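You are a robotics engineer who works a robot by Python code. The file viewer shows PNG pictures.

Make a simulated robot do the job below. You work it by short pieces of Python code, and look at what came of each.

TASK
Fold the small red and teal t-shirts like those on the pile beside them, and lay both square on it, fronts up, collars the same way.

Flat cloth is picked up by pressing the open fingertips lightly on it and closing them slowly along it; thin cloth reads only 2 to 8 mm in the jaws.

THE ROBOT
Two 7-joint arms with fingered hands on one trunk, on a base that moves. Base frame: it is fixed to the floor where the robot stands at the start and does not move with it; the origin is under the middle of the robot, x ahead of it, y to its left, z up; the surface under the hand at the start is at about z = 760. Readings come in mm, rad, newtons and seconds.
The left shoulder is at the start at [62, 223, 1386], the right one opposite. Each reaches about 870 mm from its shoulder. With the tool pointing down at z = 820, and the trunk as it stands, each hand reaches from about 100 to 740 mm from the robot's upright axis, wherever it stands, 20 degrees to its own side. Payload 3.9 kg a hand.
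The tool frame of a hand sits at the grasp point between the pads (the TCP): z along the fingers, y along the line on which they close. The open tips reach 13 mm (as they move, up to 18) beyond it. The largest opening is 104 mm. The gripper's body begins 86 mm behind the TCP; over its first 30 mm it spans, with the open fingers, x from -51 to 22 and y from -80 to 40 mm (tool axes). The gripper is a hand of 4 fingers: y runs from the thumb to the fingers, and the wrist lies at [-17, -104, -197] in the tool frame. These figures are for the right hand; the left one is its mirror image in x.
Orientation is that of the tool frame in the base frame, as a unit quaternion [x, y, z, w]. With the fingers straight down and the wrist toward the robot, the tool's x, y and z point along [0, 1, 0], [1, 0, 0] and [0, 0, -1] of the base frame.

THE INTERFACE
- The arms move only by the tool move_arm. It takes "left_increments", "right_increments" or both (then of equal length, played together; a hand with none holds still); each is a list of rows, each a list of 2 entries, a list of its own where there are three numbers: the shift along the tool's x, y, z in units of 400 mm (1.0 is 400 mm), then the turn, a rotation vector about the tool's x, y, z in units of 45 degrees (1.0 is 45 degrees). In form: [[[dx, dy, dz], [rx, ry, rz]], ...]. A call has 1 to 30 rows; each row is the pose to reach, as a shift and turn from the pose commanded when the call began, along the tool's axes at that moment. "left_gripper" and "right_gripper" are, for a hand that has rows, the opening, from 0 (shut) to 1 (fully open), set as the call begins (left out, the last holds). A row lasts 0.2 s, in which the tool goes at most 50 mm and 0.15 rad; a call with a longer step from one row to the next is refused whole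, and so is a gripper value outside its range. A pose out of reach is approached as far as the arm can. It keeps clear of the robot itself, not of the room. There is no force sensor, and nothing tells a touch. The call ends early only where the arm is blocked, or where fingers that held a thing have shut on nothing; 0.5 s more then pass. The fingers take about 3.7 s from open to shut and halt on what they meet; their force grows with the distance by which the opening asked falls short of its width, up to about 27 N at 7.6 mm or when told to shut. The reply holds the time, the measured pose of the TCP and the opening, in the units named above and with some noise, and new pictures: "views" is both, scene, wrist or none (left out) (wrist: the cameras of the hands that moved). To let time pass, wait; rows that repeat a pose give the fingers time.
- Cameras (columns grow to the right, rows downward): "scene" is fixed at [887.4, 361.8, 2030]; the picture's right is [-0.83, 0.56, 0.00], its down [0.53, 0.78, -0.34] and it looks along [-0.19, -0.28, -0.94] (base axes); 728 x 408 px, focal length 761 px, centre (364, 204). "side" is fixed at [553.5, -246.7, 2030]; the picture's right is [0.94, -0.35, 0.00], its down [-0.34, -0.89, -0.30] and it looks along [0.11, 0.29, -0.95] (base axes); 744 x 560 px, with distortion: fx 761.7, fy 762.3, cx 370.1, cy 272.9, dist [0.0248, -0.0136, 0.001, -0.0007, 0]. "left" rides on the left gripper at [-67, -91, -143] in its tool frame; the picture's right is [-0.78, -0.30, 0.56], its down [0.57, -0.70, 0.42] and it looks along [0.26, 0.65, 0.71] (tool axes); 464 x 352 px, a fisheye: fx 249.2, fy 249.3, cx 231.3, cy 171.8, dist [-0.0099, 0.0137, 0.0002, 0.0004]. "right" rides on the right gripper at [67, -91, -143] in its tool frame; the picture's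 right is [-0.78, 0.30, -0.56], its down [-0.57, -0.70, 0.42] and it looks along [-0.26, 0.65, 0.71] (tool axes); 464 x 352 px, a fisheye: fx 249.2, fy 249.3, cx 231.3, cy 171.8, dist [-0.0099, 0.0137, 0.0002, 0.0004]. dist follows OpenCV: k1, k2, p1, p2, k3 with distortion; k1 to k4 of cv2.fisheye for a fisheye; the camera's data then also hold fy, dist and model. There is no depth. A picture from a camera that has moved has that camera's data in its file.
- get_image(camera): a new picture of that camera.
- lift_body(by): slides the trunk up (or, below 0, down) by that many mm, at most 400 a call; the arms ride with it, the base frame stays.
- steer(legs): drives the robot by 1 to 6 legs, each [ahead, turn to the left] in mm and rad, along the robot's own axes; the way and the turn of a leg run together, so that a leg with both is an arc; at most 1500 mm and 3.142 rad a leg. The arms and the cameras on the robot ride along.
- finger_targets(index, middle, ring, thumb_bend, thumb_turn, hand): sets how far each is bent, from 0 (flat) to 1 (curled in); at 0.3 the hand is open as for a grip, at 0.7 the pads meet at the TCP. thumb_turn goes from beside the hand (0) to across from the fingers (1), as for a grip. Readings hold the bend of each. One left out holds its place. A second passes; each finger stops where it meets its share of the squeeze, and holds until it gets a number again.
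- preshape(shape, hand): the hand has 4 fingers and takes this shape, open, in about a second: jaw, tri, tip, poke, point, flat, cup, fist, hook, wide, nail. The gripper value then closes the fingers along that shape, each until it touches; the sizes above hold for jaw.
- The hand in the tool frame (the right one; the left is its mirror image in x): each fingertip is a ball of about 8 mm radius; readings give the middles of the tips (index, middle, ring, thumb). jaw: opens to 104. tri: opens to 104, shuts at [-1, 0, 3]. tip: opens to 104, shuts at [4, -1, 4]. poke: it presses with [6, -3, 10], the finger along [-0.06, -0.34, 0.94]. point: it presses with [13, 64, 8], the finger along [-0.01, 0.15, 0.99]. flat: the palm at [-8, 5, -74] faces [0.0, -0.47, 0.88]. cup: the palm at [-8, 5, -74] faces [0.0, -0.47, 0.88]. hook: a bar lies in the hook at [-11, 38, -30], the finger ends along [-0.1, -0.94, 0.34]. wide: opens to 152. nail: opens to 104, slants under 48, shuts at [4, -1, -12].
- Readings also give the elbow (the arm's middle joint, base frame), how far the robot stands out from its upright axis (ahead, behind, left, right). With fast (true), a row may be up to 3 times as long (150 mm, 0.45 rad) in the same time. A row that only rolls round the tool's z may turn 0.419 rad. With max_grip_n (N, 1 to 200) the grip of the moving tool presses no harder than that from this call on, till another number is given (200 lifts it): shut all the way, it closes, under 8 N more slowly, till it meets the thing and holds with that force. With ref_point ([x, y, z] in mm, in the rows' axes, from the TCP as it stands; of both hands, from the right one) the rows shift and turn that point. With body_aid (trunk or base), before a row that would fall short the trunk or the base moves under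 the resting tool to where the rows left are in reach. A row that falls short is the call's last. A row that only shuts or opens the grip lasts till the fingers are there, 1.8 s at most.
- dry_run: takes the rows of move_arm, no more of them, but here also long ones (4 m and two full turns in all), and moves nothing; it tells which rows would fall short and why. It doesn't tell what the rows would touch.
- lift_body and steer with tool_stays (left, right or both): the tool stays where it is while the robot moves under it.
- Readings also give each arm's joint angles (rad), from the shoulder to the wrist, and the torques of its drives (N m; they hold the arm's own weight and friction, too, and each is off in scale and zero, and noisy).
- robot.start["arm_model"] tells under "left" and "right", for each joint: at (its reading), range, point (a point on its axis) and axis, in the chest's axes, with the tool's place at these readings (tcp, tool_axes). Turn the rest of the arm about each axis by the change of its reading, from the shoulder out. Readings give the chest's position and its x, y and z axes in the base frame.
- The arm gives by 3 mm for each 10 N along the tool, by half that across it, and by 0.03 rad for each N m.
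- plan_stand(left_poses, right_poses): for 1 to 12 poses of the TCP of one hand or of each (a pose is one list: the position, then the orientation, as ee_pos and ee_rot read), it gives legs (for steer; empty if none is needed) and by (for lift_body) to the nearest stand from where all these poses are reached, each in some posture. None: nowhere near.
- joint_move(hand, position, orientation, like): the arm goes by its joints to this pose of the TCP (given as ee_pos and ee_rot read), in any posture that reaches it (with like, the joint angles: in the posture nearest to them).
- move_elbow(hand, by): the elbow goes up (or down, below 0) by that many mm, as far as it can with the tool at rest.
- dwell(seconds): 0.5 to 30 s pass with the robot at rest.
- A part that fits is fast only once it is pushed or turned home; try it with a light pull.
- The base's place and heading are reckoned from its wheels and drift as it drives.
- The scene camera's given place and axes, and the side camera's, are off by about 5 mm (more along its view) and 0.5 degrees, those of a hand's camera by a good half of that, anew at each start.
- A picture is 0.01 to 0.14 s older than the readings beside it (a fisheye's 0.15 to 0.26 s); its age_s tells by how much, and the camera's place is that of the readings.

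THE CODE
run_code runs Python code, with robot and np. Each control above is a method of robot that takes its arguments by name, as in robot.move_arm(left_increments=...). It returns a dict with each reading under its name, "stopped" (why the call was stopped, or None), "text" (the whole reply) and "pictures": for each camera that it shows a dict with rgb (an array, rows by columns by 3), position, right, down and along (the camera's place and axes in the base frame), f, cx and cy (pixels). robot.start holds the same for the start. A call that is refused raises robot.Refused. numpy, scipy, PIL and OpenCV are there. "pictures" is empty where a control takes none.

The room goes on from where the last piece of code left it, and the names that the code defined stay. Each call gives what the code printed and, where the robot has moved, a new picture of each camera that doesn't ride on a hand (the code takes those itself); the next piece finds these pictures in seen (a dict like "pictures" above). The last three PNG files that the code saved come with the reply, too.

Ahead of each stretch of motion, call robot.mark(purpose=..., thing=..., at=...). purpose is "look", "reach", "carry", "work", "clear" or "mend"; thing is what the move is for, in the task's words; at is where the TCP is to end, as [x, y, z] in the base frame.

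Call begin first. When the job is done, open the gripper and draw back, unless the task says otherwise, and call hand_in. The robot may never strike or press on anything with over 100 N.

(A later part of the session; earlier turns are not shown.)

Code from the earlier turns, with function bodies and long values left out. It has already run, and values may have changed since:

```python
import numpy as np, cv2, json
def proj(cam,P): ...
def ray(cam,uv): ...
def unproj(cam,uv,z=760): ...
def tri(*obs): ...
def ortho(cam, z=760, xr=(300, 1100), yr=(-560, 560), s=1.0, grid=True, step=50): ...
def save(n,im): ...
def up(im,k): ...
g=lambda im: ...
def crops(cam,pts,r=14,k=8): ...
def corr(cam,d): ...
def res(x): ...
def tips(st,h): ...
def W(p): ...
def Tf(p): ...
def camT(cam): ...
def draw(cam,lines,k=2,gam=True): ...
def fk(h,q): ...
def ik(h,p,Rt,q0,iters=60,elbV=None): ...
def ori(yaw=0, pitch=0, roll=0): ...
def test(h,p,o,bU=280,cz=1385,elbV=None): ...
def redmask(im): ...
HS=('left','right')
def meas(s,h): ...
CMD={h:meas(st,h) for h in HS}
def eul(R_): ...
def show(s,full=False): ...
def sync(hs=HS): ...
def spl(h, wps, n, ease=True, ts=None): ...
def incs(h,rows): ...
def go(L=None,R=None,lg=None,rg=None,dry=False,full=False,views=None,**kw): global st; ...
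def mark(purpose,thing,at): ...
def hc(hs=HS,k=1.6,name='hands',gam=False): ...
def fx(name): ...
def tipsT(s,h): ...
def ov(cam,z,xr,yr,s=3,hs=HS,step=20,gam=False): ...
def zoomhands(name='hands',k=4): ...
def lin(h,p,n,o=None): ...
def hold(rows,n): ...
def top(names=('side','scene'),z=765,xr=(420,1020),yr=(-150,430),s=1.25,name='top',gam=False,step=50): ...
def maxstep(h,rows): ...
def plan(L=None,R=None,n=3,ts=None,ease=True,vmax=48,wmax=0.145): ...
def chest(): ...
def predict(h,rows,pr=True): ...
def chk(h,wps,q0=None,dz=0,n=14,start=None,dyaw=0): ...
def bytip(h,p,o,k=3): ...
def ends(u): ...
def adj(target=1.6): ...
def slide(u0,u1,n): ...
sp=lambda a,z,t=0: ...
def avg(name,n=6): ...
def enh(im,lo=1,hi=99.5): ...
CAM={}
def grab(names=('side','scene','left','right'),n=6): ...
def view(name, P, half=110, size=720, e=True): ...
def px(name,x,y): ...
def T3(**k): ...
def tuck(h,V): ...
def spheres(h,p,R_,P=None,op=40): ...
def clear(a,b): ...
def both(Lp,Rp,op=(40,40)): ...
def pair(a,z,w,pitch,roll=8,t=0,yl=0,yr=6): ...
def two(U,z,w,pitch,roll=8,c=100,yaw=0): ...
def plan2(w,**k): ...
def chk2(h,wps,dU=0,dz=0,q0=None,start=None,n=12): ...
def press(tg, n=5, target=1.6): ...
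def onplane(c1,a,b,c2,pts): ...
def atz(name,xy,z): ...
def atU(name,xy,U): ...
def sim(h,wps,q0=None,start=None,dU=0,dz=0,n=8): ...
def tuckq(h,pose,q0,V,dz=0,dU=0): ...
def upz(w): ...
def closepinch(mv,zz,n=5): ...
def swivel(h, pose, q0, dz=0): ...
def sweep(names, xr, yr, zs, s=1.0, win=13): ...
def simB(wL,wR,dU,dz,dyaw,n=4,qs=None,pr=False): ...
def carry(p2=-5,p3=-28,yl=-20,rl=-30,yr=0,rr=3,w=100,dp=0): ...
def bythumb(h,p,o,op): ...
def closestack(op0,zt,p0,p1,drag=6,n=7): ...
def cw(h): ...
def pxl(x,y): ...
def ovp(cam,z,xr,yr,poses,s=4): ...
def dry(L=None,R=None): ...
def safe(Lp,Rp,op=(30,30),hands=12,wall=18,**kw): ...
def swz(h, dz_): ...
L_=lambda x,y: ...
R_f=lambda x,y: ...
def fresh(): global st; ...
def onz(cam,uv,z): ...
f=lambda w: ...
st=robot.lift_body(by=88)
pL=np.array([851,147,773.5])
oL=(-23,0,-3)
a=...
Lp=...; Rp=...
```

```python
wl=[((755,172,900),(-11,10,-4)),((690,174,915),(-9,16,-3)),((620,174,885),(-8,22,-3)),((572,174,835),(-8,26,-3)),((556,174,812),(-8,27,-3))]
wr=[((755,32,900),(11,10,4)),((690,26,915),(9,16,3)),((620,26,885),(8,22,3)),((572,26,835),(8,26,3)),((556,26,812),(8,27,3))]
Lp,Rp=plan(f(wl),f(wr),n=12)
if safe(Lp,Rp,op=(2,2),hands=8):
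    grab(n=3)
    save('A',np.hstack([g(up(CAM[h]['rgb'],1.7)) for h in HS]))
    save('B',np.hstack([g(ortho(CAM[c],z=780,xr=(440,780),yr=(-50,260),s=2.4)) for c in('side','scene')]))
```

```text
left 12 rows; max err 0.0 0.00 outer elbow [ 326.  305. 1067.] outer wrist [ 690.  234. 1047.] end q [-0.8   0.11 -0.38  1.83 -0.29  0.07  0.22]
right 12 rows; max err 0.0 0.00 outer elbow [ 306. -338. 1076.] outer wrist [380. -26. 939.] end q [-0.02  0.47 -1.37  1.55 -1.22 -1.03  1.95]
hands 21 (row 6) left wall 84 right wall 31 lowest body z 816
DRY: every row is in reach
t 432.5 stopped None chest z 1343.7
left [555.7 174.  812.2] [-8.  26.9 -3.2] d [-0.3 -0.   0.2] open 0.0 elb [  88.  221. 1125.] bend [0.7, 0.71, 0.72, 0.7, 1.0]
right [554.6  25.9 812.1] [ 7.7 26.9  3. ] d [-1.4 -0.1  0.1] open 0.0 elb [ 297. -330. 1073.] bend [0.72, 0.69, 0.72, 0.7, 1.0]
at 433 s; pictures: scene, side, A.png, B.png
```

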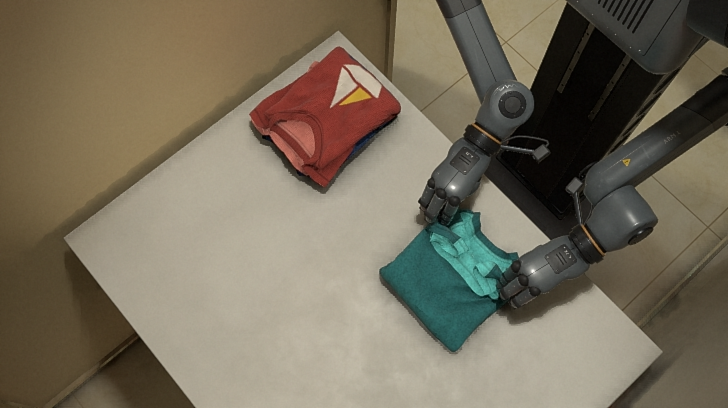

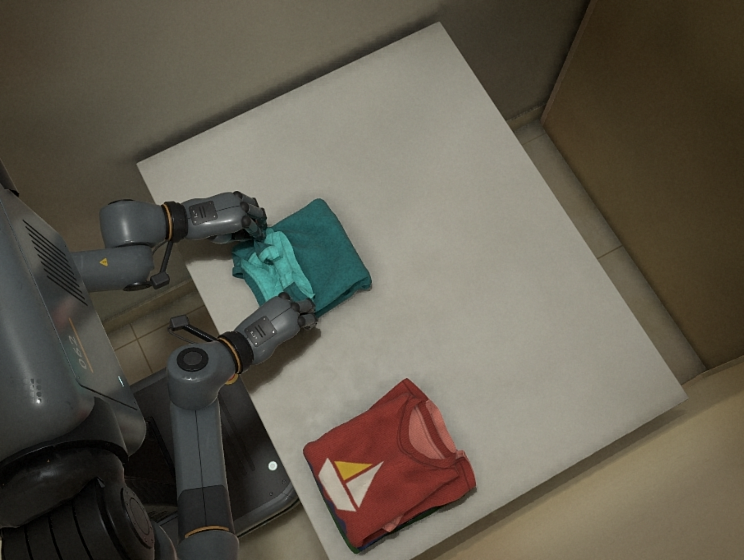

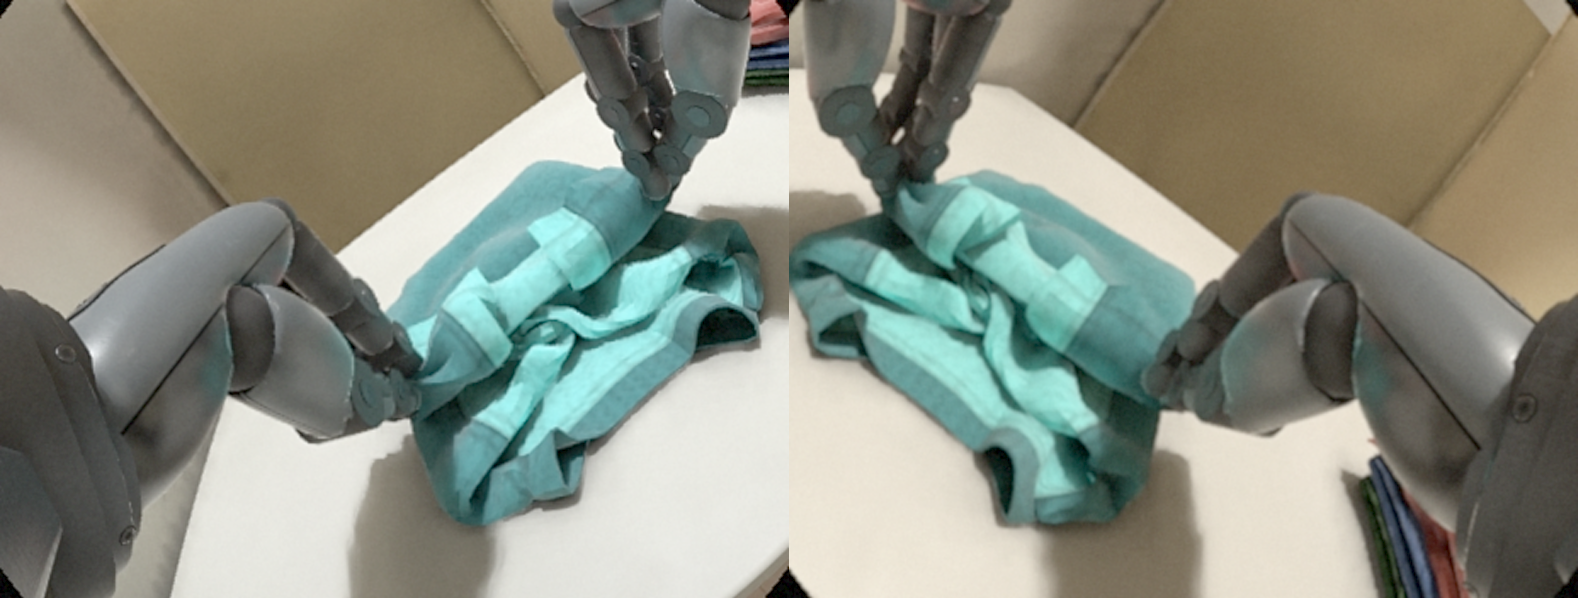

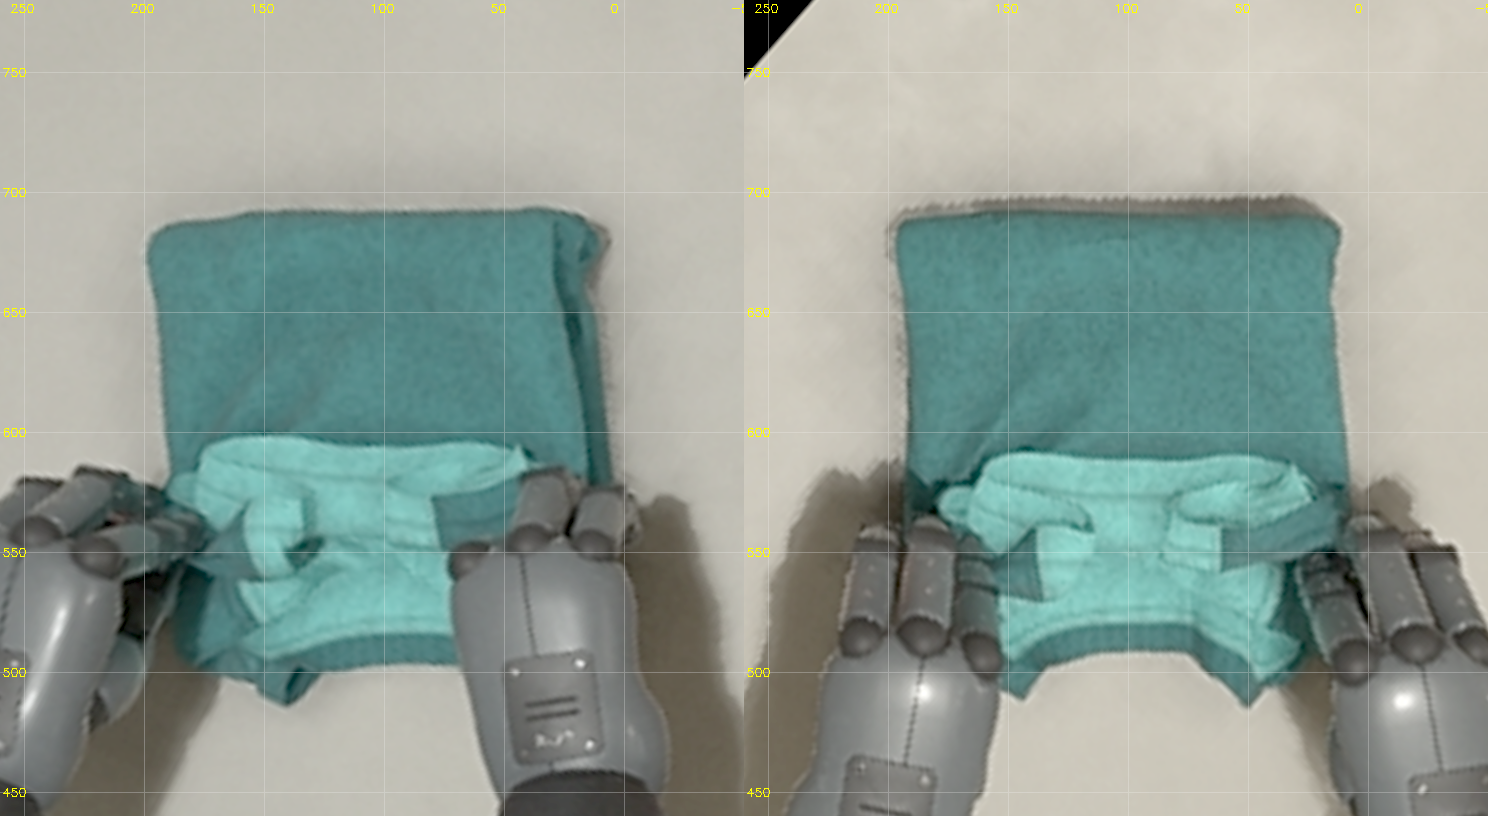

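```python
mark('clear','teal t-shirt, let go of the hem',[595,160,840])
Lp,Rp=plan([(np.array([568,174,806.]),(-8,24,-3))],[(np.array([568,26,806.]),(8,24,3))],n=3)
if safe(Lp,Rp,op=(2,2),hands=8):
    L1=lin('left',np.array([568,175,808.]),3,(-8,16,-4));R1=lin('right',np.array([568,25,808.]),3,(8,16,4))
    sv=dict(CMD);CMD['left']=L1[-1];CMD['right']=R1[-1]
    L2,R2=plan([(np.array([570,174,838.]),(-11,2,-7)),(np.array([598,162,848.]),(-16,-16,-11))],[(np.array([570,26,838.]),(11,2,7)),(np.array([598,40,848.]),(16,-16,11))],n=6)
    CMD.update(sv)
    if safe(L1+L2,R1+R2,op=(45,45),hands=8,lg=0.42,rg=0.42):
        grab(n=4)
        save('A',np.hstack([g(up(CAM[h]['rgb'],1.7)) for h in HS]))
        save('B',np.hstack([g(ortho(CAM[c],z=795,xr=(440,780),yr=(-50,260),s=2.4)) for c in('side','scene')]))
```

```text
left 3 rows; max err 0.0 0.00 outer elbow [  99.  225. 1116.] outer wrist [384. 226. 940.] end q [-0.75  0.12 -0.38  1.83 -0.26 -0.03  0.22]
right 3 rows; max err 0.0 0.00 outer elbow [ 299. -330. 1073.] outer wrist [384. -26. 939.] end q [ 0.01  0.47 -1.36  1.55 -1.13 -1.    1.9 ]
hands 22 (row 2) left wall 164 right wall 39 lowest body z 812
DRY: every row is in reach
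t 434.0 stopped None chest z 1343.7
left [568.4 173.8 806.5] [-8.3 23.9 -2.9] d [ 0.4 -0.2  0.5] open 0.0 elb [  98.  225. 1116.] bend [0.7, 0.71, 0.72, 0.7, 1.0]
right [566.9  26.1 806.6] [ 7.8 24.6  3.1] d [-1.1  0.1  0.6] open 0.0 elb [ 302. -328. 1073.] bend [0.72, 0.69, 0.72, 0.7, 1.0]
left 10 rows; max err 0.0 0.00 outer elbow [ 229.  351. 1089.] outer wrist [ 493.  236. 1041.] end q [-0.23  0.51 -0.51  2.05  0.37 -1.18  0.37]
right 10 rows; max err 0.0 0.00 outer elbow [ 318. -342. 1080.] outer wrist [ 493.  -35. 1040.] end q [ 0.27  0.46 -1.15  1.86  0.2  -1.19  1.09]
hands 23 (row 0) left wall 38 right wall 27 lowest body z 806
DRY: every row is in reach
t 436.8 stopped None chest z 1343.5
left [598.1 162.3 848.6] [-15.9 -15.7 -10.9] d [0.1 0.3 0.6] open 43.7 elb [ 238.  346. 1084.] bend [0.53, 0.53, 0.53, 0.53, 1.0]
right [595.9  40.  849. ] [ 15.9 -15.9  10.9] d [-2.1  0.   1. ] open 42.6 elb [ 386. -324. 1087.] bend [0.53, 0.53, 0.53, 0.53, 1.0]
at 437 s; pictures: scene, side, A.png, B.png
```

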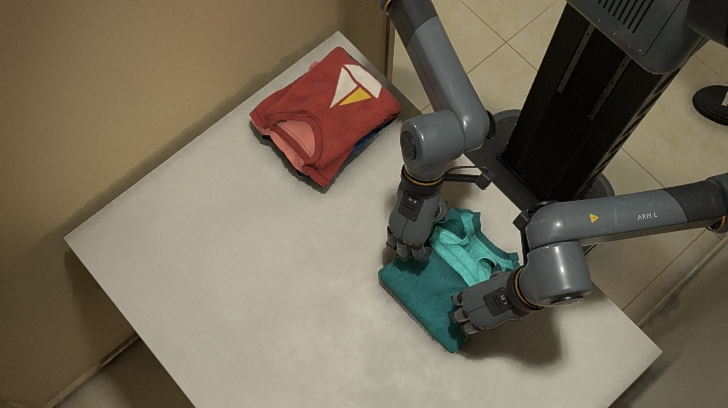

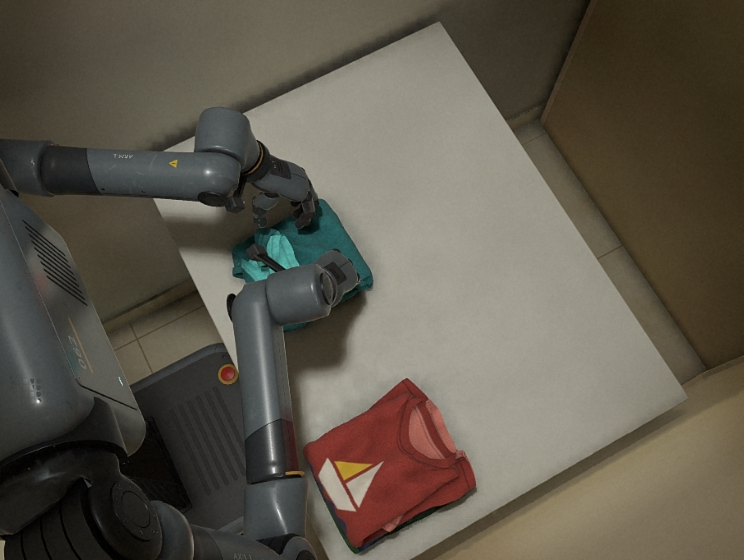

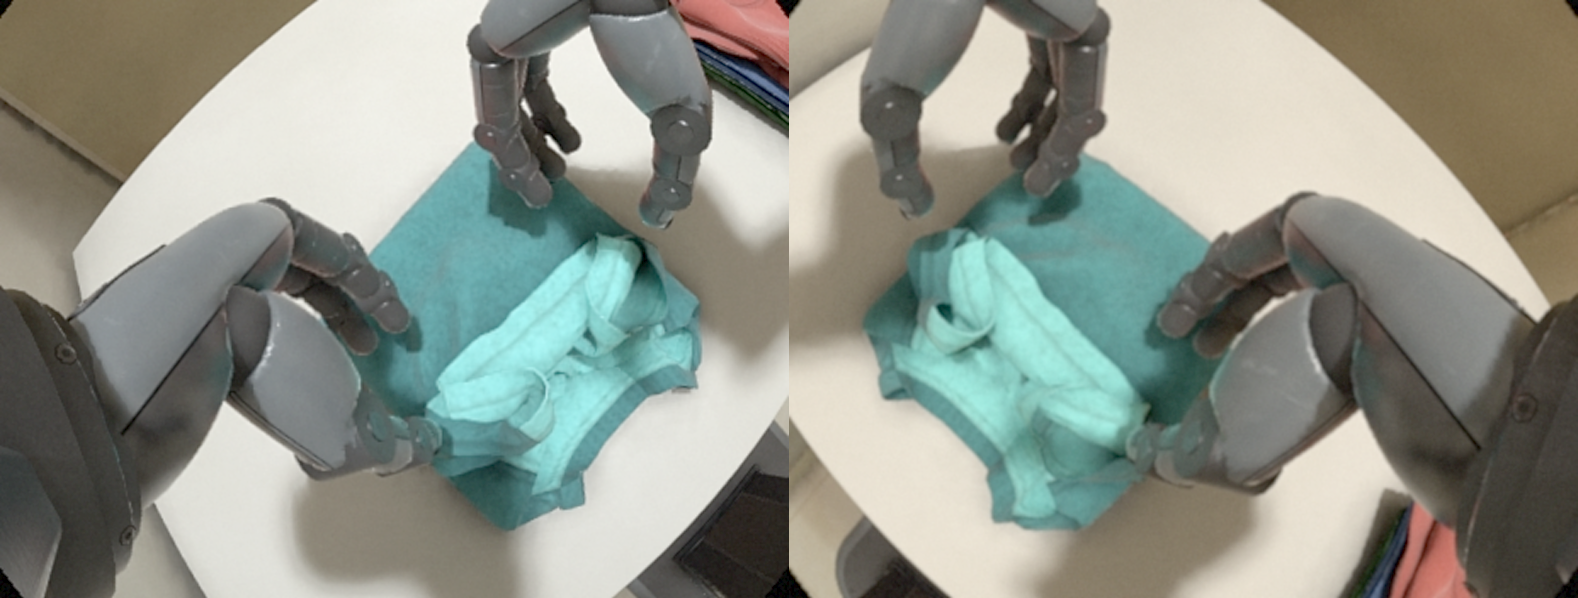

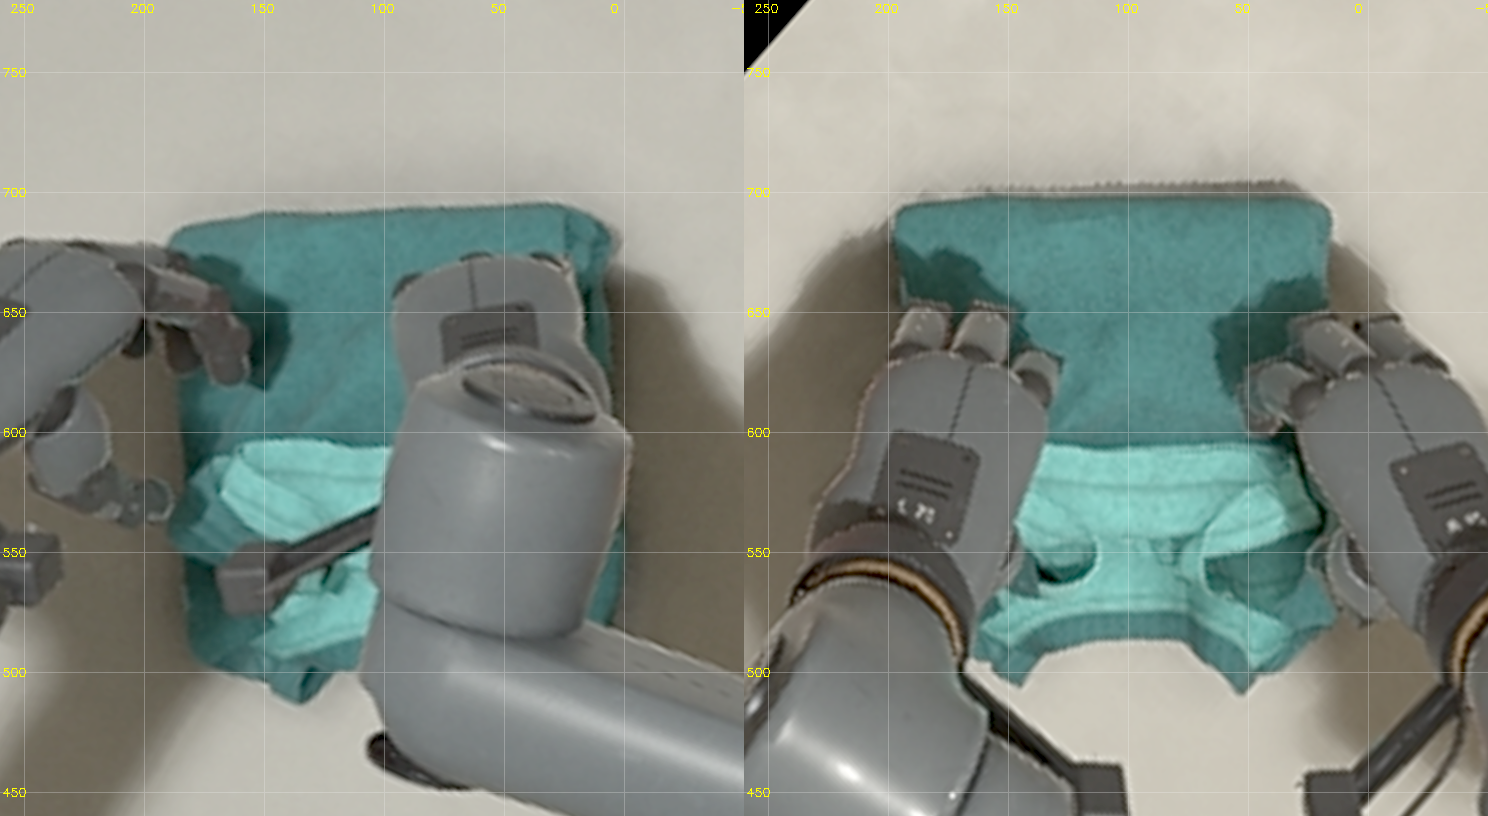

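```python
Z,sc=sweep(['left','scene','side'],(500,710),(0,200),np.arange(762,832,1.5),s=2.0,win=21)
Z2,sc2=sweep(['right','scene'],(500,710),(0,200),np.arange(762,832,1.5),s=2.0,win=21)
Z3,sc3=sweep(['right','left'],(500,710),(0,200),np.arange(762,832,1.5),s=2.0,win=21)
print('U  ',list(range(680,510,-10)))
for ZZ in (Z,Z2,Z3):
  for V in (140,120,100,80,60):
    print(V,[int(ZZ[int((710-U)*2),int((200-V)*2)]) for U in range(680,510,-10)])
  print()
print(tipsT(st,'left').round(),tipsT(st,'right').round())
```

```text
U   [680, 670, 660, 650, 640, 630, 620, 610, 600, 590, 580, 570, 560, 550, 540, 530, 520]
140 [796, 796, 795, 789, 790, 786, 801, 796, 804, 807, 816, 813, 811, 762, 810, 808, 762]
120 [793, 792, 790, 790, 795, 799, 801, 802, 804, 804, 807, 811, 808, 826, 798, 781, 783]
100 [796, 795, 826, 796, 801, 804, 802, 822, 799, 801, 808, 810, 799, 819, 778, 778, 778]
80 [801, 799, 793, 805, 786, 831, 831, 801, 796, 798, 804, 807, 828, 807, 802, 762, 775]
60 [805, 807, 829, 805, 801, 825, 799, 799, 831, 798, 766, 762, 814, 804, 769, 790, 784]

140 [829, 811, 805, 784, 804, 825, 783, 831, 778, 790, 769, 762, 819, 811, 826, 769, 831]
120 [828, 829, 826, 826, 811, 805, 780, 804, 792, 790, 795, 792, 813, 805, 804, 774, 775]
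100 [813, 795, 831, 816, 805, 816, 808, 822, 792, 792, 798, 796, 793, 783, 768, 768, 780]
80 [831, 805, 769, 831, 820, 813, 801, 793, 789, 789, 793, 795, 804, 765, 766, 766, 762]
60 [789, 763, 831, 798, 781, 805, 786, 787, 826, 790, 793, 807, 804, 798, 766, 778, 765]

140 [780, 769, 775, 781, 804, 810, 810, 808, 817, 822, 762, 768, 792, 804, 802, 831, 762]
120 [805, 822, 831, 804, 807, 807, 813, 810, 813, 828, 831, 831, 810, 762, 802, 762, 766]
100 [810, 826, 831, 775, 810, 829, 777, 823, 810, 811, 762, 811, 831, 762, 762, 765, 777]
80 [811, 828, 810, 808, 808, 823, 826, 831, 831, 807, 831, 789, 798, 823, 792, 780, 831]
60 [784, 762, 778, 795, 817, 796, 795, 810, 805, 831, 831, 792, 762, 799, 762, 798, 777]

[[621. 146. 839.]
 [627. 165. 835.]
 [633. 186. 834.]
 [568. 170. 854.]] [[619.  57. 838.]
 [624.  37. 835.]
 [630.  17. 834.]
 [566.  32. 855.]]
at 437 s; pictures: none, as the robot has not moved
```

```python
oL=(-18,-14,-12);oR=(18,-14,12)
wl=[((590,155,822),oL),((570,154,816),oL),((535,154,816),oL),((500,154,808),oL),((474,154,803),oL)]
wr=[((590,47,822),oR),((570,48,816),oR),((535,48,816),oR),((500,48,808),oR),((474,48,803),oR)]
Lp,Rp=plan(f(wl),f(wr),n=10)
print(both(Lp,Rp,(43,43)));dry(Lp,Rp)
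```

```text
left 10 rows; max err 0.0 0.00 outer elbow [ 238.  345. 1084.] outer wrist [ 565.  227. 1052.] end q [-0.61  0.53 -0.57  2.13  0.19 -0.9   0.3 ]
right 10 rows; max err 0.0 0.00 outer elbow [ 306. -337. 1077.] outer wrist [ 565.  -25. 1052.] end q [ 0.02  0.5  -1.33  1.9  -0.16 -1.07  1.23]
hands 21 (row 3) left wall 44 right wall 32 lowest body z 801
(np.float64(21.469923108159662), np.float64(44.25420826262308), np.float64(31.58141500125629), np.float64(0.0005960617770856529))
DRY: every row is in reach
at 437 s; pictures: scene, side
```

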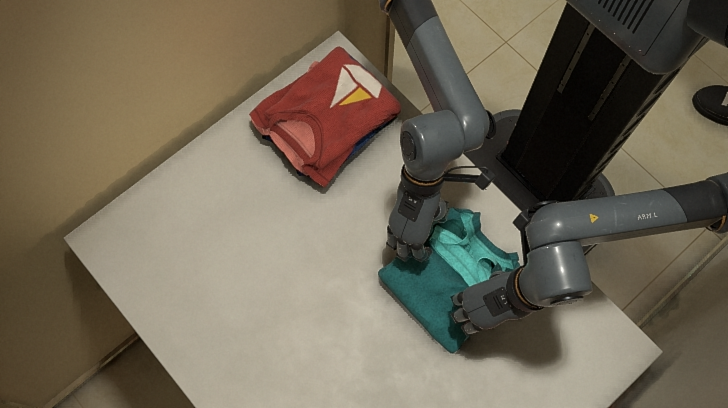

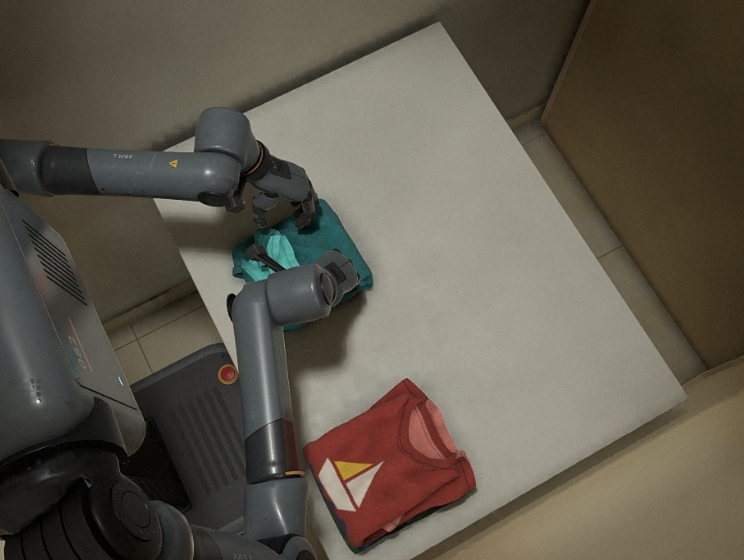

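```python
wl=[((588,155,824),oL),((570,154,817),oL),((535,154,817),oL),((505,154,810),oL),((484,154,810),oL),((474,154,832),oL)]
wr=[((588,47,824),oR),((570,48,817),oR),((535,48,817),oR),((505,48,810),oR),((484,48,810),oR),((474,48,832),oR)]
Lp,Rp=plan(f(wl),f(wr),n=11)
mark('work','teal t-shirt, smooth the hem',wl[-1][0])
if safe(Lp,Rp,op=(43,43),hands=8):
    grab(n=4)
    save('A',np.hstack([g(up(CAM[h]['rgb'],1.7)) for h in HS]))
    save('B',np.hstack([g(ortho(CAM[c],z=785,xr=(440,780),yr=(-50,260),s=2.4)) for c in('side','scene')]))
```

```text
left 11 rows; max err 0.0 0.00 outer elbow [ 125.  347. 1132.] outer wrist [ 565.  227. 1053.] end q [-0.63  0.56 -0.56  2.23  0.19 -0.97  0.31]
right 11 rows; max err 0.0 0.00 outer elbow [ 307. -342. 1079.] outer wrist [ 565.  -25. 1053.] end q [ 0.02  0.52 -1.33  2.   -0.14 -1.15  1.22]
hands 21 (row 3) left wall 42 right wall 27 lowest body z 808
DRY: every row is in reach
t 439.6 stopped None chest z 1343.3
left [473.9 154.9 832. ] [-18.  -13.7 -12. ] d [-0.1  0.9  0. ] open 43.7 elb [ 124.  348. 1133.] bend [0.53, 0.53, 0.53, 0.53, 1.0]
right [473.   48.5 832.5] [ 17.6 -14.   12.2] d [-1.   0.5  0.5] open 42.6 elb [ 307. -343. 1079.] bend [0.53, 0.53, 0.53, 0.53, 1.0]
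at 440 s; pictures: scene, side, A.png, B.png
```

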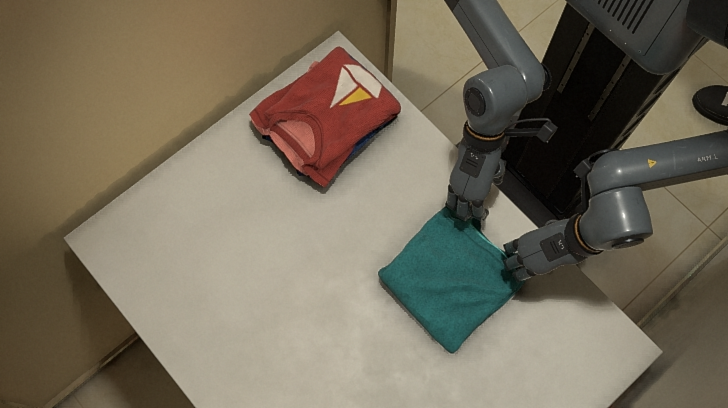

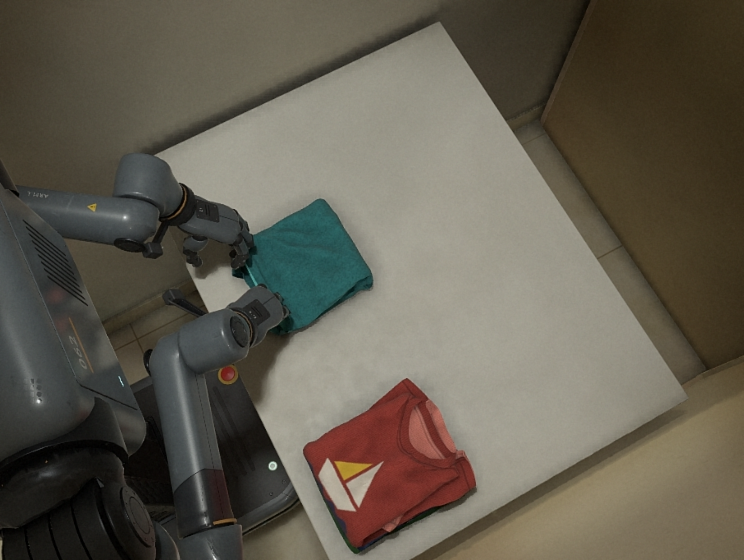

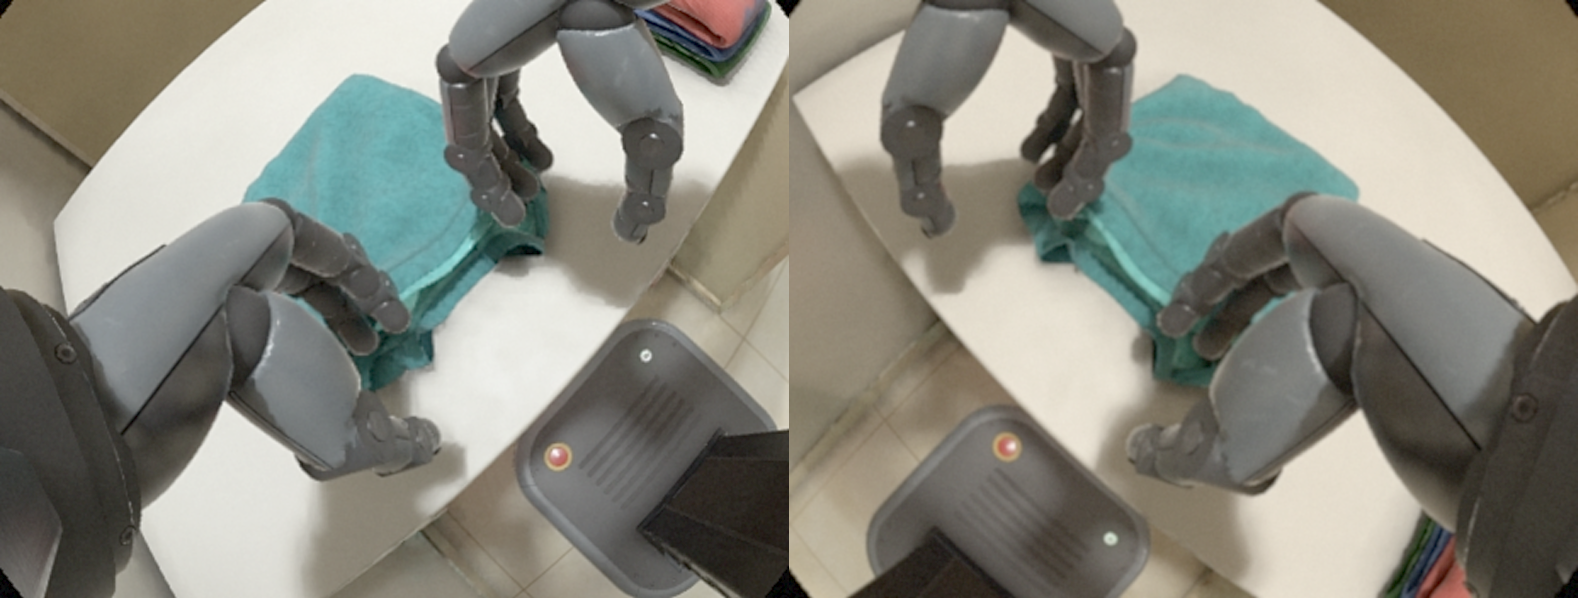

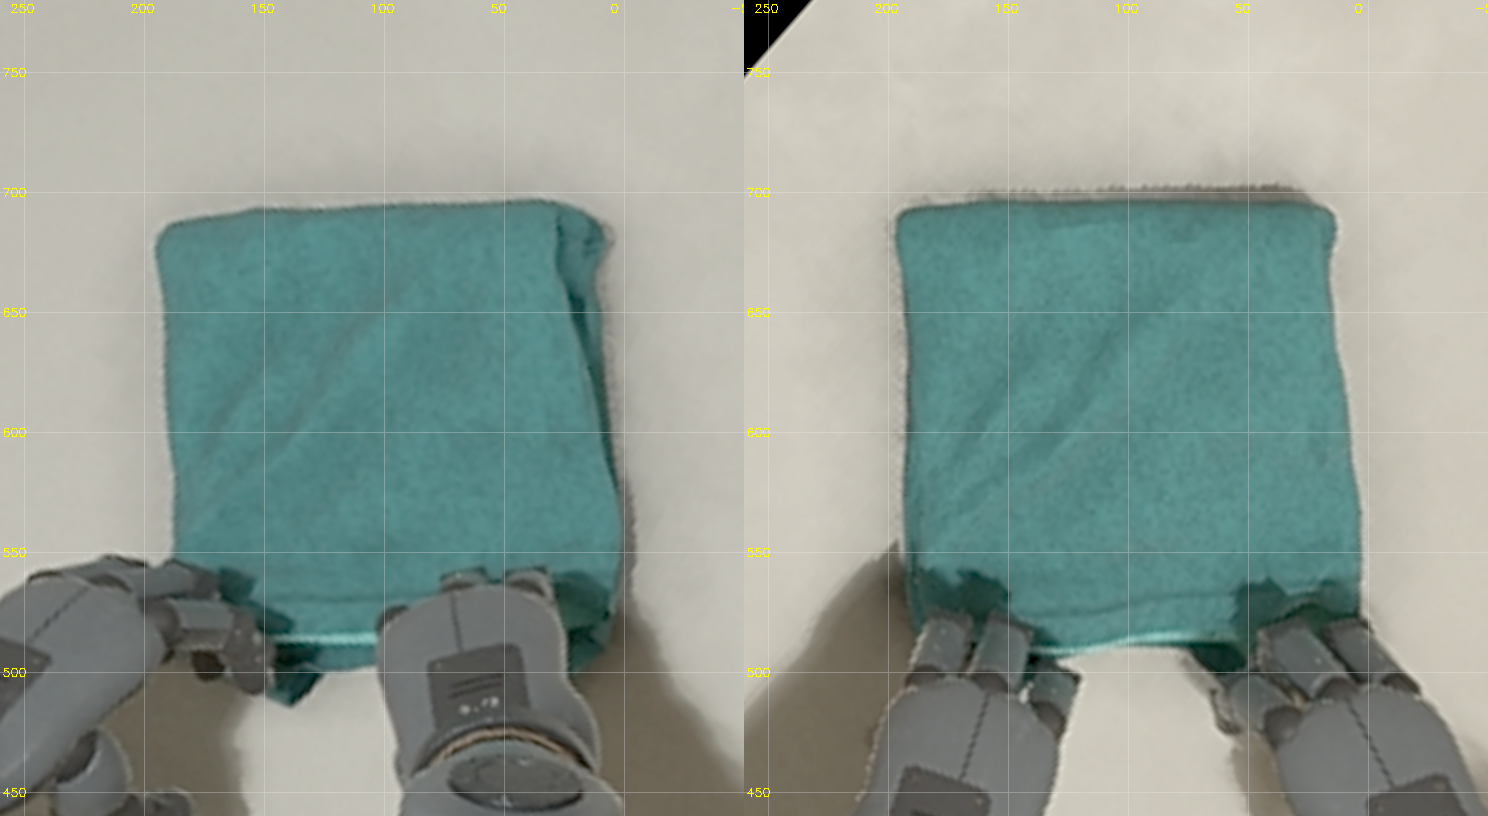

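```python
grab(('side','scene'),n=8)
save('A',np.hstack([g(enh(ortho(CAM[c],z=825,xr=(430,720),yr=(-400,-120),s=2.8,step=20))) for c in('side','scene')]))
Z,sc=sweep(['scene','side'],(450,700),(-370,-140),np.arange(790,872,1.5),s=2.0,win=25)
print('V  ',list(range(-170,-360,-20)))
for U in range(670,460,-20):
    print(U,[int(Z[int((700-U)*2),int((-140-V)*2)]) for V in range(-170,-360,-20)])
```

```text
V   [-170, -190, -210, -230, -250, -270, -290, -310, -330, -350]
670 [868, 838, 851, 818, 854, 847, 832, 814, 811, 800]
650 [806, 830, 824, 823, 817, 812, 814, 830, 829, 856]
630 [824, 839, 830, 821, 818, 815, 823, 829, 827, 851]
610 [790, 830, 839, 824, 829, 836, 790, 851, 826, 857]
590 [790, 844, 842, 823, 829, 842, 847, 835, 830, 790]
570 [814, 836, 826, 823, 830, 841, 824, 835, 871, 794]
550 [790, 841, 829, 794, 826, 838, 859, 799, 799, 796]
530 [790, 841, 845, 871, 827, 841, 790, 842, 871, 868]
510 [803, 839, 821, 833, 827, 793, 845, 842, 871, 799]
490 [796, 838, 836, 835, 830, 829, 839, 842, 871, 802]
470 [809, 817, 871, 829, 830, 829, 829, 871, 871, 806]
at 440 s; pictures: A.png
```

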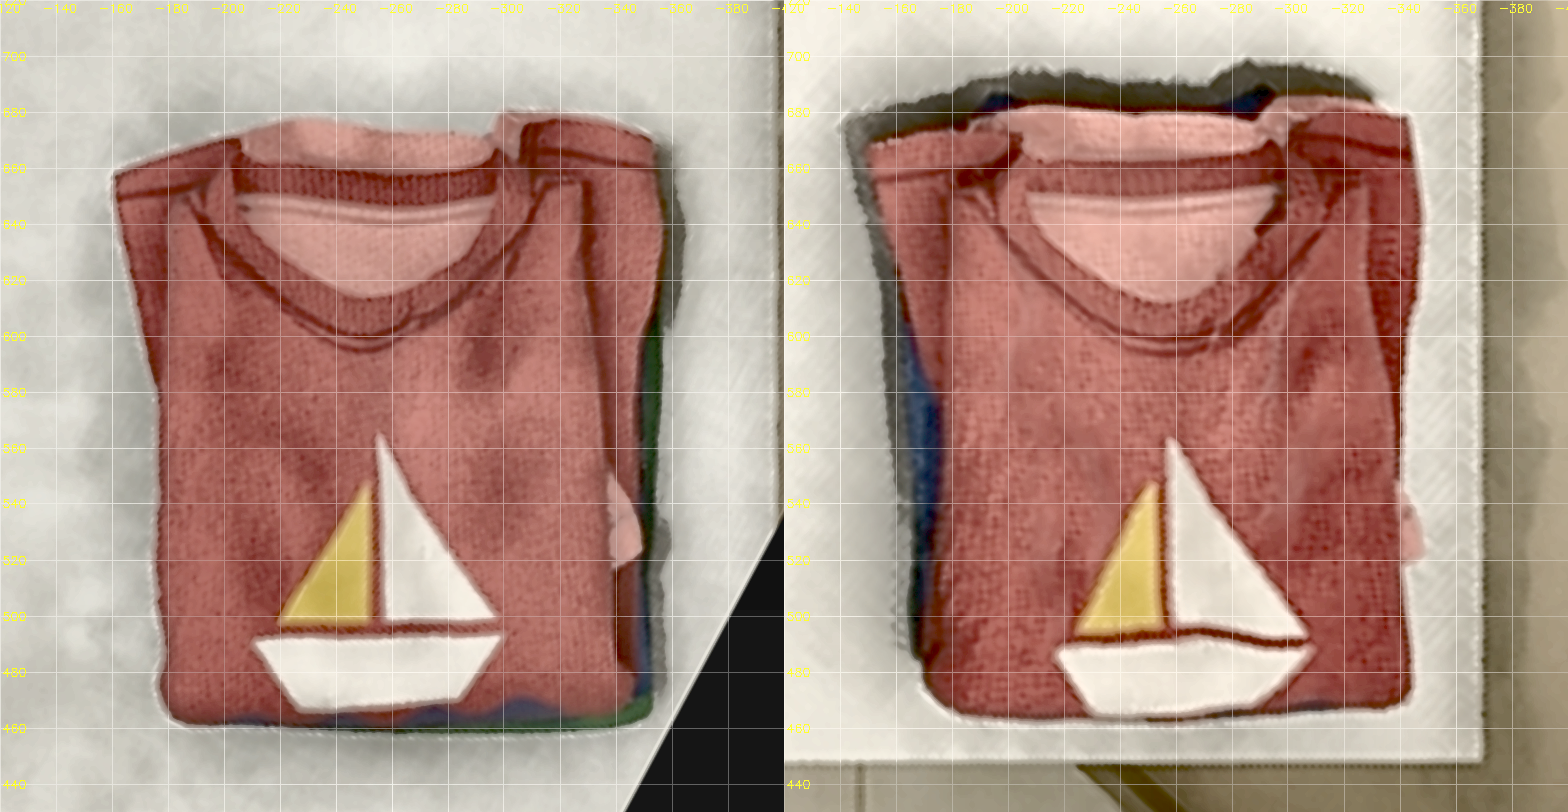

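```python
w=98;c0=96.5
L=[cw('left'),((522,c0+w/2,780),(-10,16,-12)),((545,c0+w/2,840),(-10,16,-13)),((585,c0-30+w/2,940),(-12,6,-17)),((560,-60+w/2,1050),(-16,0,-23)),((485,-215+w/2,1062),(-19,-3,-30)),((456,-259+w/2,1026),(-19,-6,-32)),((535,-257+w/2,978),(-19,-15,-32)),((626,-254+w/2,882),(-19,-28,-32)),((652,-256+w/2,866),(-19,-28,-32))]
R=[cw('right'),((522,c0-w/2,780),(10,16,12)),((545,c0-w/2,840),(10,16,12)),((585,c0-30-w/2,940),(9,6,11)),((560,-60-w/2,1050),(5,0,9)),((485,-215-w/2,1062),(1,-3,5)),((456,-259-w/2,1026),(0,-6,4)),((535,-257-w/2,978),(0,-15,4)),((626,-254-w/2,882),(0,-28,4)),((652,-256-w/2,866),(0,-28,4))]
print(Tf(st['chest position']),np.degrees(st['robot x, y, heading'][2])-7.3)
for dz in (0,30):
    print(simB(L,R,-130,dz,-18,pr=True))
```

```text
[ 219.018   -1.239 1343.3  ] 0.6641133523184442
left [474. 154. 832. -18. -14. -12.] [-0.57  0.58 -0.28  2.13  0.39 -0.96  0.42] elb [ 132.  369. 1129.] wr [ 439.  226. 1040.]
left [522. 146. 780. -10.  16. -12.] [-0.64  0.23 -0.23  1.78  0.05 -0.18  0.32] elb [  83.  283. 1102.] wr [382. 228. 933.]
left [545. 146. 840. -10.  16. -13.] [-0.65  0.32 -0.22  1.98  0.09 -0.34  0.38] elb [  87.  307. 1110.] wr [406. 232. 992.]
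left [585. 116. 940. -12.   6. -17.] [-0.46  0.54 -0.18  2.23  0.33 -0.84  0.53] elb [ 161.  354. 1109.] wr [ 480.  213. 1111.]
left [ 560.  -11. 1050.  -16.    0.  -23.] [-0.15  0.46 -0.36  2.42  0.31 -1.33  0.77] elb [ 241.  310. 1079.] wr [ 485.  107. 1224.]
left [ 485. -166. 1062.  -19.   -3.  -30.] [ 0.02  0.22 -0.77  2.3   0.03 -1.41  1.02] elb [ 262.  223. 1057.] wr [ 431.  -28. 1229.]
left [ 456. -210. 1026.  -19.   -6.  -32.] [ 0.01  0.15 -0.87  2.16 -0.04 -1.32  1.1 ] elb [ 249.  204. 1054.] wr [ 412.  -70. 1194.]
left [ 535. -208.  978.  -19.  -15.  -32.] [ 0.18  0.12 -0.66  1.89  0.26 -1.32  1.  ] elb [ 301.  181. 1063.] wr [ 517.  -76. 1157.]
left [ 626. -205.  882.  -19.  -28.  -32.] [ 0.5   0.08 -0.51  1.24  0.59 -1.19  0.82] elb [ 379.  136. 1101.] wr [ 648.  -87. 1070.]
left [ 652. -207.  866.  -19.  -28.  -32.] [ 0.6   0.06 -0.49  1.05  0.65 -1.11  0.75] elb [ 399.  120. 1118.] wr [ 673.  -89. 1054.]
right [474.  48. 832.  18. -14.  12.] [ 0.43  0.17 -1.3   1.56  0.27 -1.08  0.9 ] elb [ 213. -286. 1083.] wr [ 439.  -24. 1040.]
right [522.  48. 780.  10.  16.  12.] [ 0.12  0.07 -1.15  1.15 -0.85 -0.42  1.47] elb [ 136. -241. 1056.] wr [382. -35. 933.]
right [545.  48. 840.  10.  16.  12.] [ 0.21  0.13 -1.2   1.37 -0.55 -0.6   1.26] elb [ 156. -264. 1061.] wr [405. -35. 993.]
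right [585.  18. 940.   9.   6.  11.] [ 0.45  0.19 -1.13  1.67  0.01 -1.02  0.98] elb [ 222. -296. 1089.] wr [ 471.  -55. 1118.]
right [ 560. -109. 1050.    5.    0.    9.] [ 0.47  0.46 -0.87  2.12  0.33 -1.41  0.85] elb [ 210. -374. 1114.] wr [ 460. -165. 1242.]
right [ 485. -264. 1062.    1.   -3.    5.] [ 0.16  0.84 -0.52  2.41  0.55 -1.4   0.7 ] elb [  96. -450. 1147.] wr [ 391. -300. 1262.]
right [ 456. -308. 1026.    0.   -6.    4.] [ 0.01  0.92 -0.43  2.4   0.59 -1.31  0.62] elb [  50. -456. 1159.] wr [ 372. -338. 1231.]
right [ 535. -306.  978.    0.  -15.    4.] [ 0.35  0.76 -0.62  1.99  0.68 -1.38  0.58] elb [ 153. -441. 1146.] wr [ 485. -336. 1193.]
right [ 626. -303.  882.    0.  -28.    4.] [ 0.73  0.43 -0.8   1.17  0.82 -1.29  0.39] elb [ 280. -370. 1160.] wr [ 625. -333. 1103.]
right [ 652. -305.  866.    0.  -28.    4.] [ 0.83  0.32 -0.83  0.91  0.86 -1.21  0.3 ] elb [ 311. -343. 1174.] wr [ 651. -335. 1087.]
{'err': 0, 'hands': 15, 'wl': 20, 'wr': -24, 'torso': -22, 'q4': np.float64(2.42), 'q4min': np.float64(0.91)}
left [474. 154. 832. -18. -14. -12.] [-0.55  0.56 -0.31  2.03  0.38 -0.89  0.4 ] elb [ 136.  361. 1151.] wr [ 439.  226. 1040.]
left [522. 146. 780. -10.  16. -12.] [-0.59  0.21 -0.23  1.66  0.07 -0.11  0.29] elb [  95.  275. 1123.] wr [382. 228. 933.]
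left [545. 146. 840. -10.  16. -13.] [-0.61  0.29 -0.22  1.87  0.09 -0.27  0.36] elb [  94.  299. 1132.] wr [406. 232. 992.]
left [585. 116. 940. -12.   6. -17.] [-0.45  0.51 -0.21  2.15  0.31 -0.77  0.51] elb [ 159.  348. 1136.] wr [ 480.  213. 1111.]
left [ 560.  -11. 1050.  -16.    0.  -23.] [-0.19  0.43 -0.38  2.36  0.27 -1.25  0.72] elb [ 224.  305. 1106.] wr [ 485.  107. 1224.]
left [ 485. -166. 1062.  -19.   -3.  -30.] [-0.06  0.18 -0.76  2.24 -0.01 -1.32  0.95] elb [ 235.  220. 1085.] wr [ 431.  -28. 1229.]
left [ 456. -210. 1026.  -19.   -6.  -32.] [-0.07  0.11 -0.85  2.1  -0.08 -1.23  1.03] elb [ 223.  200. 1083.] wr [ 412.  -70. 1194.]
left [ 535. -208.  978.  -19.  -15.  -32.] [ 0.14  0.08 -0.64  1.82  0.22 -1.25  0.94] elb [ 284.  174. 1089.] wr [ 517.  -76. 1157.]
left [ 626. -205.  882.  -19.  -28.  -32.] [ 0.5   0.04 -0.48  1.13  0.57 -1.12  0.76] elb [ 375.  125. 1131.] wr [ 647.  -87. 1070.]
left [ 652. -207.  866.  -19.  -28.  -32.] [ 0.62  0.02 -0.46  0.9   0.65 -1.03  0.68] elb [ 398.  106. 1152.] wr [ 673.  -89. 1054.]
right [474.  48. 832.  18. -14.  12.] [ 0.42  0.15 -1.33  1.46  0.26 -1.    0.91] elb [ 212. -280. 1111.] wr [ 439.  -24. 1040.]
right [522.  48. 780.  10.  16.  12.] [ 0.08 -0.01 -1.03  0.97 -1.14 -0.29  1.65] elb [ 136. -218. 1087.] wr [382. -35. 933.]
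right [545.  48. 840.  10.  16.  12.] [ 0.15  0.06 -1.13  1.24 -0.66 -0.48  1.28] elb [ 146. -242. 1088.] wr [405. -35. 993.]
right [585.  18. 940.   9.   6.  11.] [ 0.4   0.16 -1.12  1.58 -0.03 -0.95  0.96] elb [ 210. -284. 1111.] wr [ 471.  -55. 1118.]
right [ 560. -109. 1050.    5.    0.    9.] [ 0.41  0.44 -0.88  2.07  0.27 -1.34  0.82] elb [ 195. -366. 1134.] wr [ 460. -165. 1242.]
right [ 485. -264. 1062.    1.   -3.    5.] [ 0.12  0.82 -0.56  2.37  0.48 -1.33  0.69] elb [  86. -443. 1170.] wr [ 391. -300. 1262.]
right [ 456. -308. 1026.    0.   -6.    4.] [-0.02  0.91 -0.49  2.35  0.53 -1.24  0.61] elb [  44. -451. 1185.] wr [ 372. -338. 1231.]
right [ 535. -306.  978.    0.  -15.    4.] [ 0.33  0.73 -0.65  1.93  0.64 -1.32  0.56] elb [ 149. -435. 1168.] wr [ 485. -336. 1193.]
right [ 626. -303.  882.    0.  -28.    4.] [ 0.73  0.38 -0.82  1.06  0.81 -1.22  0.35] elb [ 285. -358. 1186.] wr [ 625. -333. 1103.]
right [ 652. -305.  866.    0.  -28.    4.] [ 0.86  0.25 -0.85  0.74  0.87 -1.12  0.25] elb [ 320. -323. 1204.] wr [ 651. -335. 1087.]
{'err': 0, 'hands': 15, 'wl': 28, 'wr': -16, 'torso': -42, 'q4': np.float64(2.37), 'q4min': np.float64(0.74)}
at 440 s; pictures: none, as the robot has not moved
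```

```python
for E,q in swivel('left',CMD['left'],np.array(st['left_joint angles']))[::2]:
    if 230<E[1]<380 and E[2]<1200: print(E.round(),q.round(2),simB(L[:5],R[:5],-130,0,-18,qs={'left':q,'right':st['right_joint angles']}))
```

```text
[ 140.  375. 1140.] [-0.59  0.67 -0.62  2.23  0.18 -0.92  0.43] {'err': 0, 'hands': 21, 'wl': -5, 'wr': 13, 'torso': -22, 'q4': np.float64(2.43), 'q4min': np.float64(1.15)}
[ 130.  357. 1134.] [-0.62  0.6  -0.58  2.23  0.19 -0.95  0.35] {'err': 0, 'hands': 21, 'wl': 12, 'wr': 13, 'torso': -22, 'q4': np.float64(2.43), 'q4min': np.float64(1.15)}
[ 121.  338. 1129.] [-0.65  0.52 -0.54  2.23  0.19 -0.98  0.27] {'err': 0, 'hands': 21, 'wl': 30, 'wr': 13, 'torso': -22, 'q4': np.float64(2.42), 'q4min': np.float64(1.15)}
[ 113.  317. 1125.] [-0.67  0.45 -0.51  2.23  0.19 -1.    0.19] {'err': 0, 'hands': 21, 'wl': 49, 'wr': 13, 'torso': -22, 'q4': np.float64(2.41), 'q4min': np.float64(1.15)}
[ 107.  296. 1121.] [-0.7   0.37 -0.48  2.23  0.18 -1.03  0.12] {'err': 0, 'hands': 21, 'wl': 70, 'wr': 13, 'torso': -22, 'q4': np.float64(2.41), 'q4min': np.float64(1.15)}
[ 102.  273. 1119.] [-0.72  0.29 -0.45  2.22  0.18 -1.06  0.04] {'err': 0, 'hands': 21, 'wl': 92, 'wr': 13, 'torso': -22, 'q4': np.float64(2.4), 'q4min': np.float64(1.15)}
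[ 100.  251. 1117.] [-0.74  0.21 -0.42  2.22  0.17 -1.08 -0.04] {'err': 0, 'hands': 21, 'wl': 114, 'wr': 13, 'torso': -22, 'q4': np.float64(2.39), 'q4min': np.float64(1.15)}
at 440 s; pictures: none, as the robot has not moved
```

```python
mark('reach','folded teal t-shirt',(474,154,832))
st=robot.move_elbow(hand='left',by=-13);show(st)
if Tf(st['left_elbow'])[1]<325:
    keep=dict(CMD)
    st=robot.steer(legs=[[-130,0],[0,float(np.radians(-18))]],tool_stays='both');show(st,True);sync();print(chest(),st['robot x, y, heading'])
    grab(n=4)
    save('b',np.hstack([g(enh(ortho(CAM[c],z=768,xr=(450,600),yr=(-10,200),s=3.6,step=20))) for c in ('left','right')]))
    save('a',np.hstack([g(enh(ortho(CAM[c],z=768,xr=(450,600),yr=(-10,200),s=3.6,step=20))) for c in ('side','scene')]))
```

```text
t 440.6 stopped None chest z 1343.1
left [474.4 155.1 832. ] [-17.9 -13.6 -12. ] d [0.4 1.1 0. ] open 43.7 elb [ 109.  305. 1123.] bend [0.53, 0.53, 0.53, 0.53, 1.0]
right [473.1  48.9 832.5] [ 17.6 -14.   12.2] d [-0.9  0.9  0.5] open 42.6 elb [ 307. -343. 1078.] bend [0.53, 0.53, 0.53, 0.53, 1.0]
t 446.9 stopped None chest z 1343.5
left [476.5 150.5 831.9] [-18.4 -13.7 -12.1] d [ 2.5 -3.5 -0.1] open 43.7 elb [ 111.  318. 1107.] bend [0.53, 0.53, 0.53, 0.53, 1.0]
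   tips [[-9.0, 28.2, 3.6], [11.5, 29.7, 3.7], [32.6, 30.3, 0.6], [0.1, -31.0, 3.1]] tq [0.6, 2.59, 3.2, 7.86, -0.8, 0.59, 0.03] q [-0.586, 0.375, -0.18, 2.126, 0.374, -1.047, 0.22]
right [474.1  44.7 832.7] [ 17.4 -14.   12. ] d [ 0.1 -3.3  0.7] open 42.6 elb [ 212. -289. 1084.] bend [0.53, 0.53, 0.53, 0.53, 1.0]
   tips [[9.0, 28.6, 5.2], [-11.3, 29.2, 3.7], [-32.4, 29.6, 0.9], [0.4, -31.1, 2.2]] tq [7.45, -5.86, 6.17, 7.36, -1.05, 0.8, -0.1] q [0.435, 0.171, -1.309, 1.562, 0.274, -1.084, 0.915]
(array([  88.601,   -3.285, 1343.5  ]), array([[ 0.952,  0.305,  0.   ],
       [-0.305,  0.952,  0.   ],
       [ 0.   , -0.   ,  1.   ]])) [90.0, 8.9, -0.18]
at 447 s; pictures: scene, side, b.png, a.png
```

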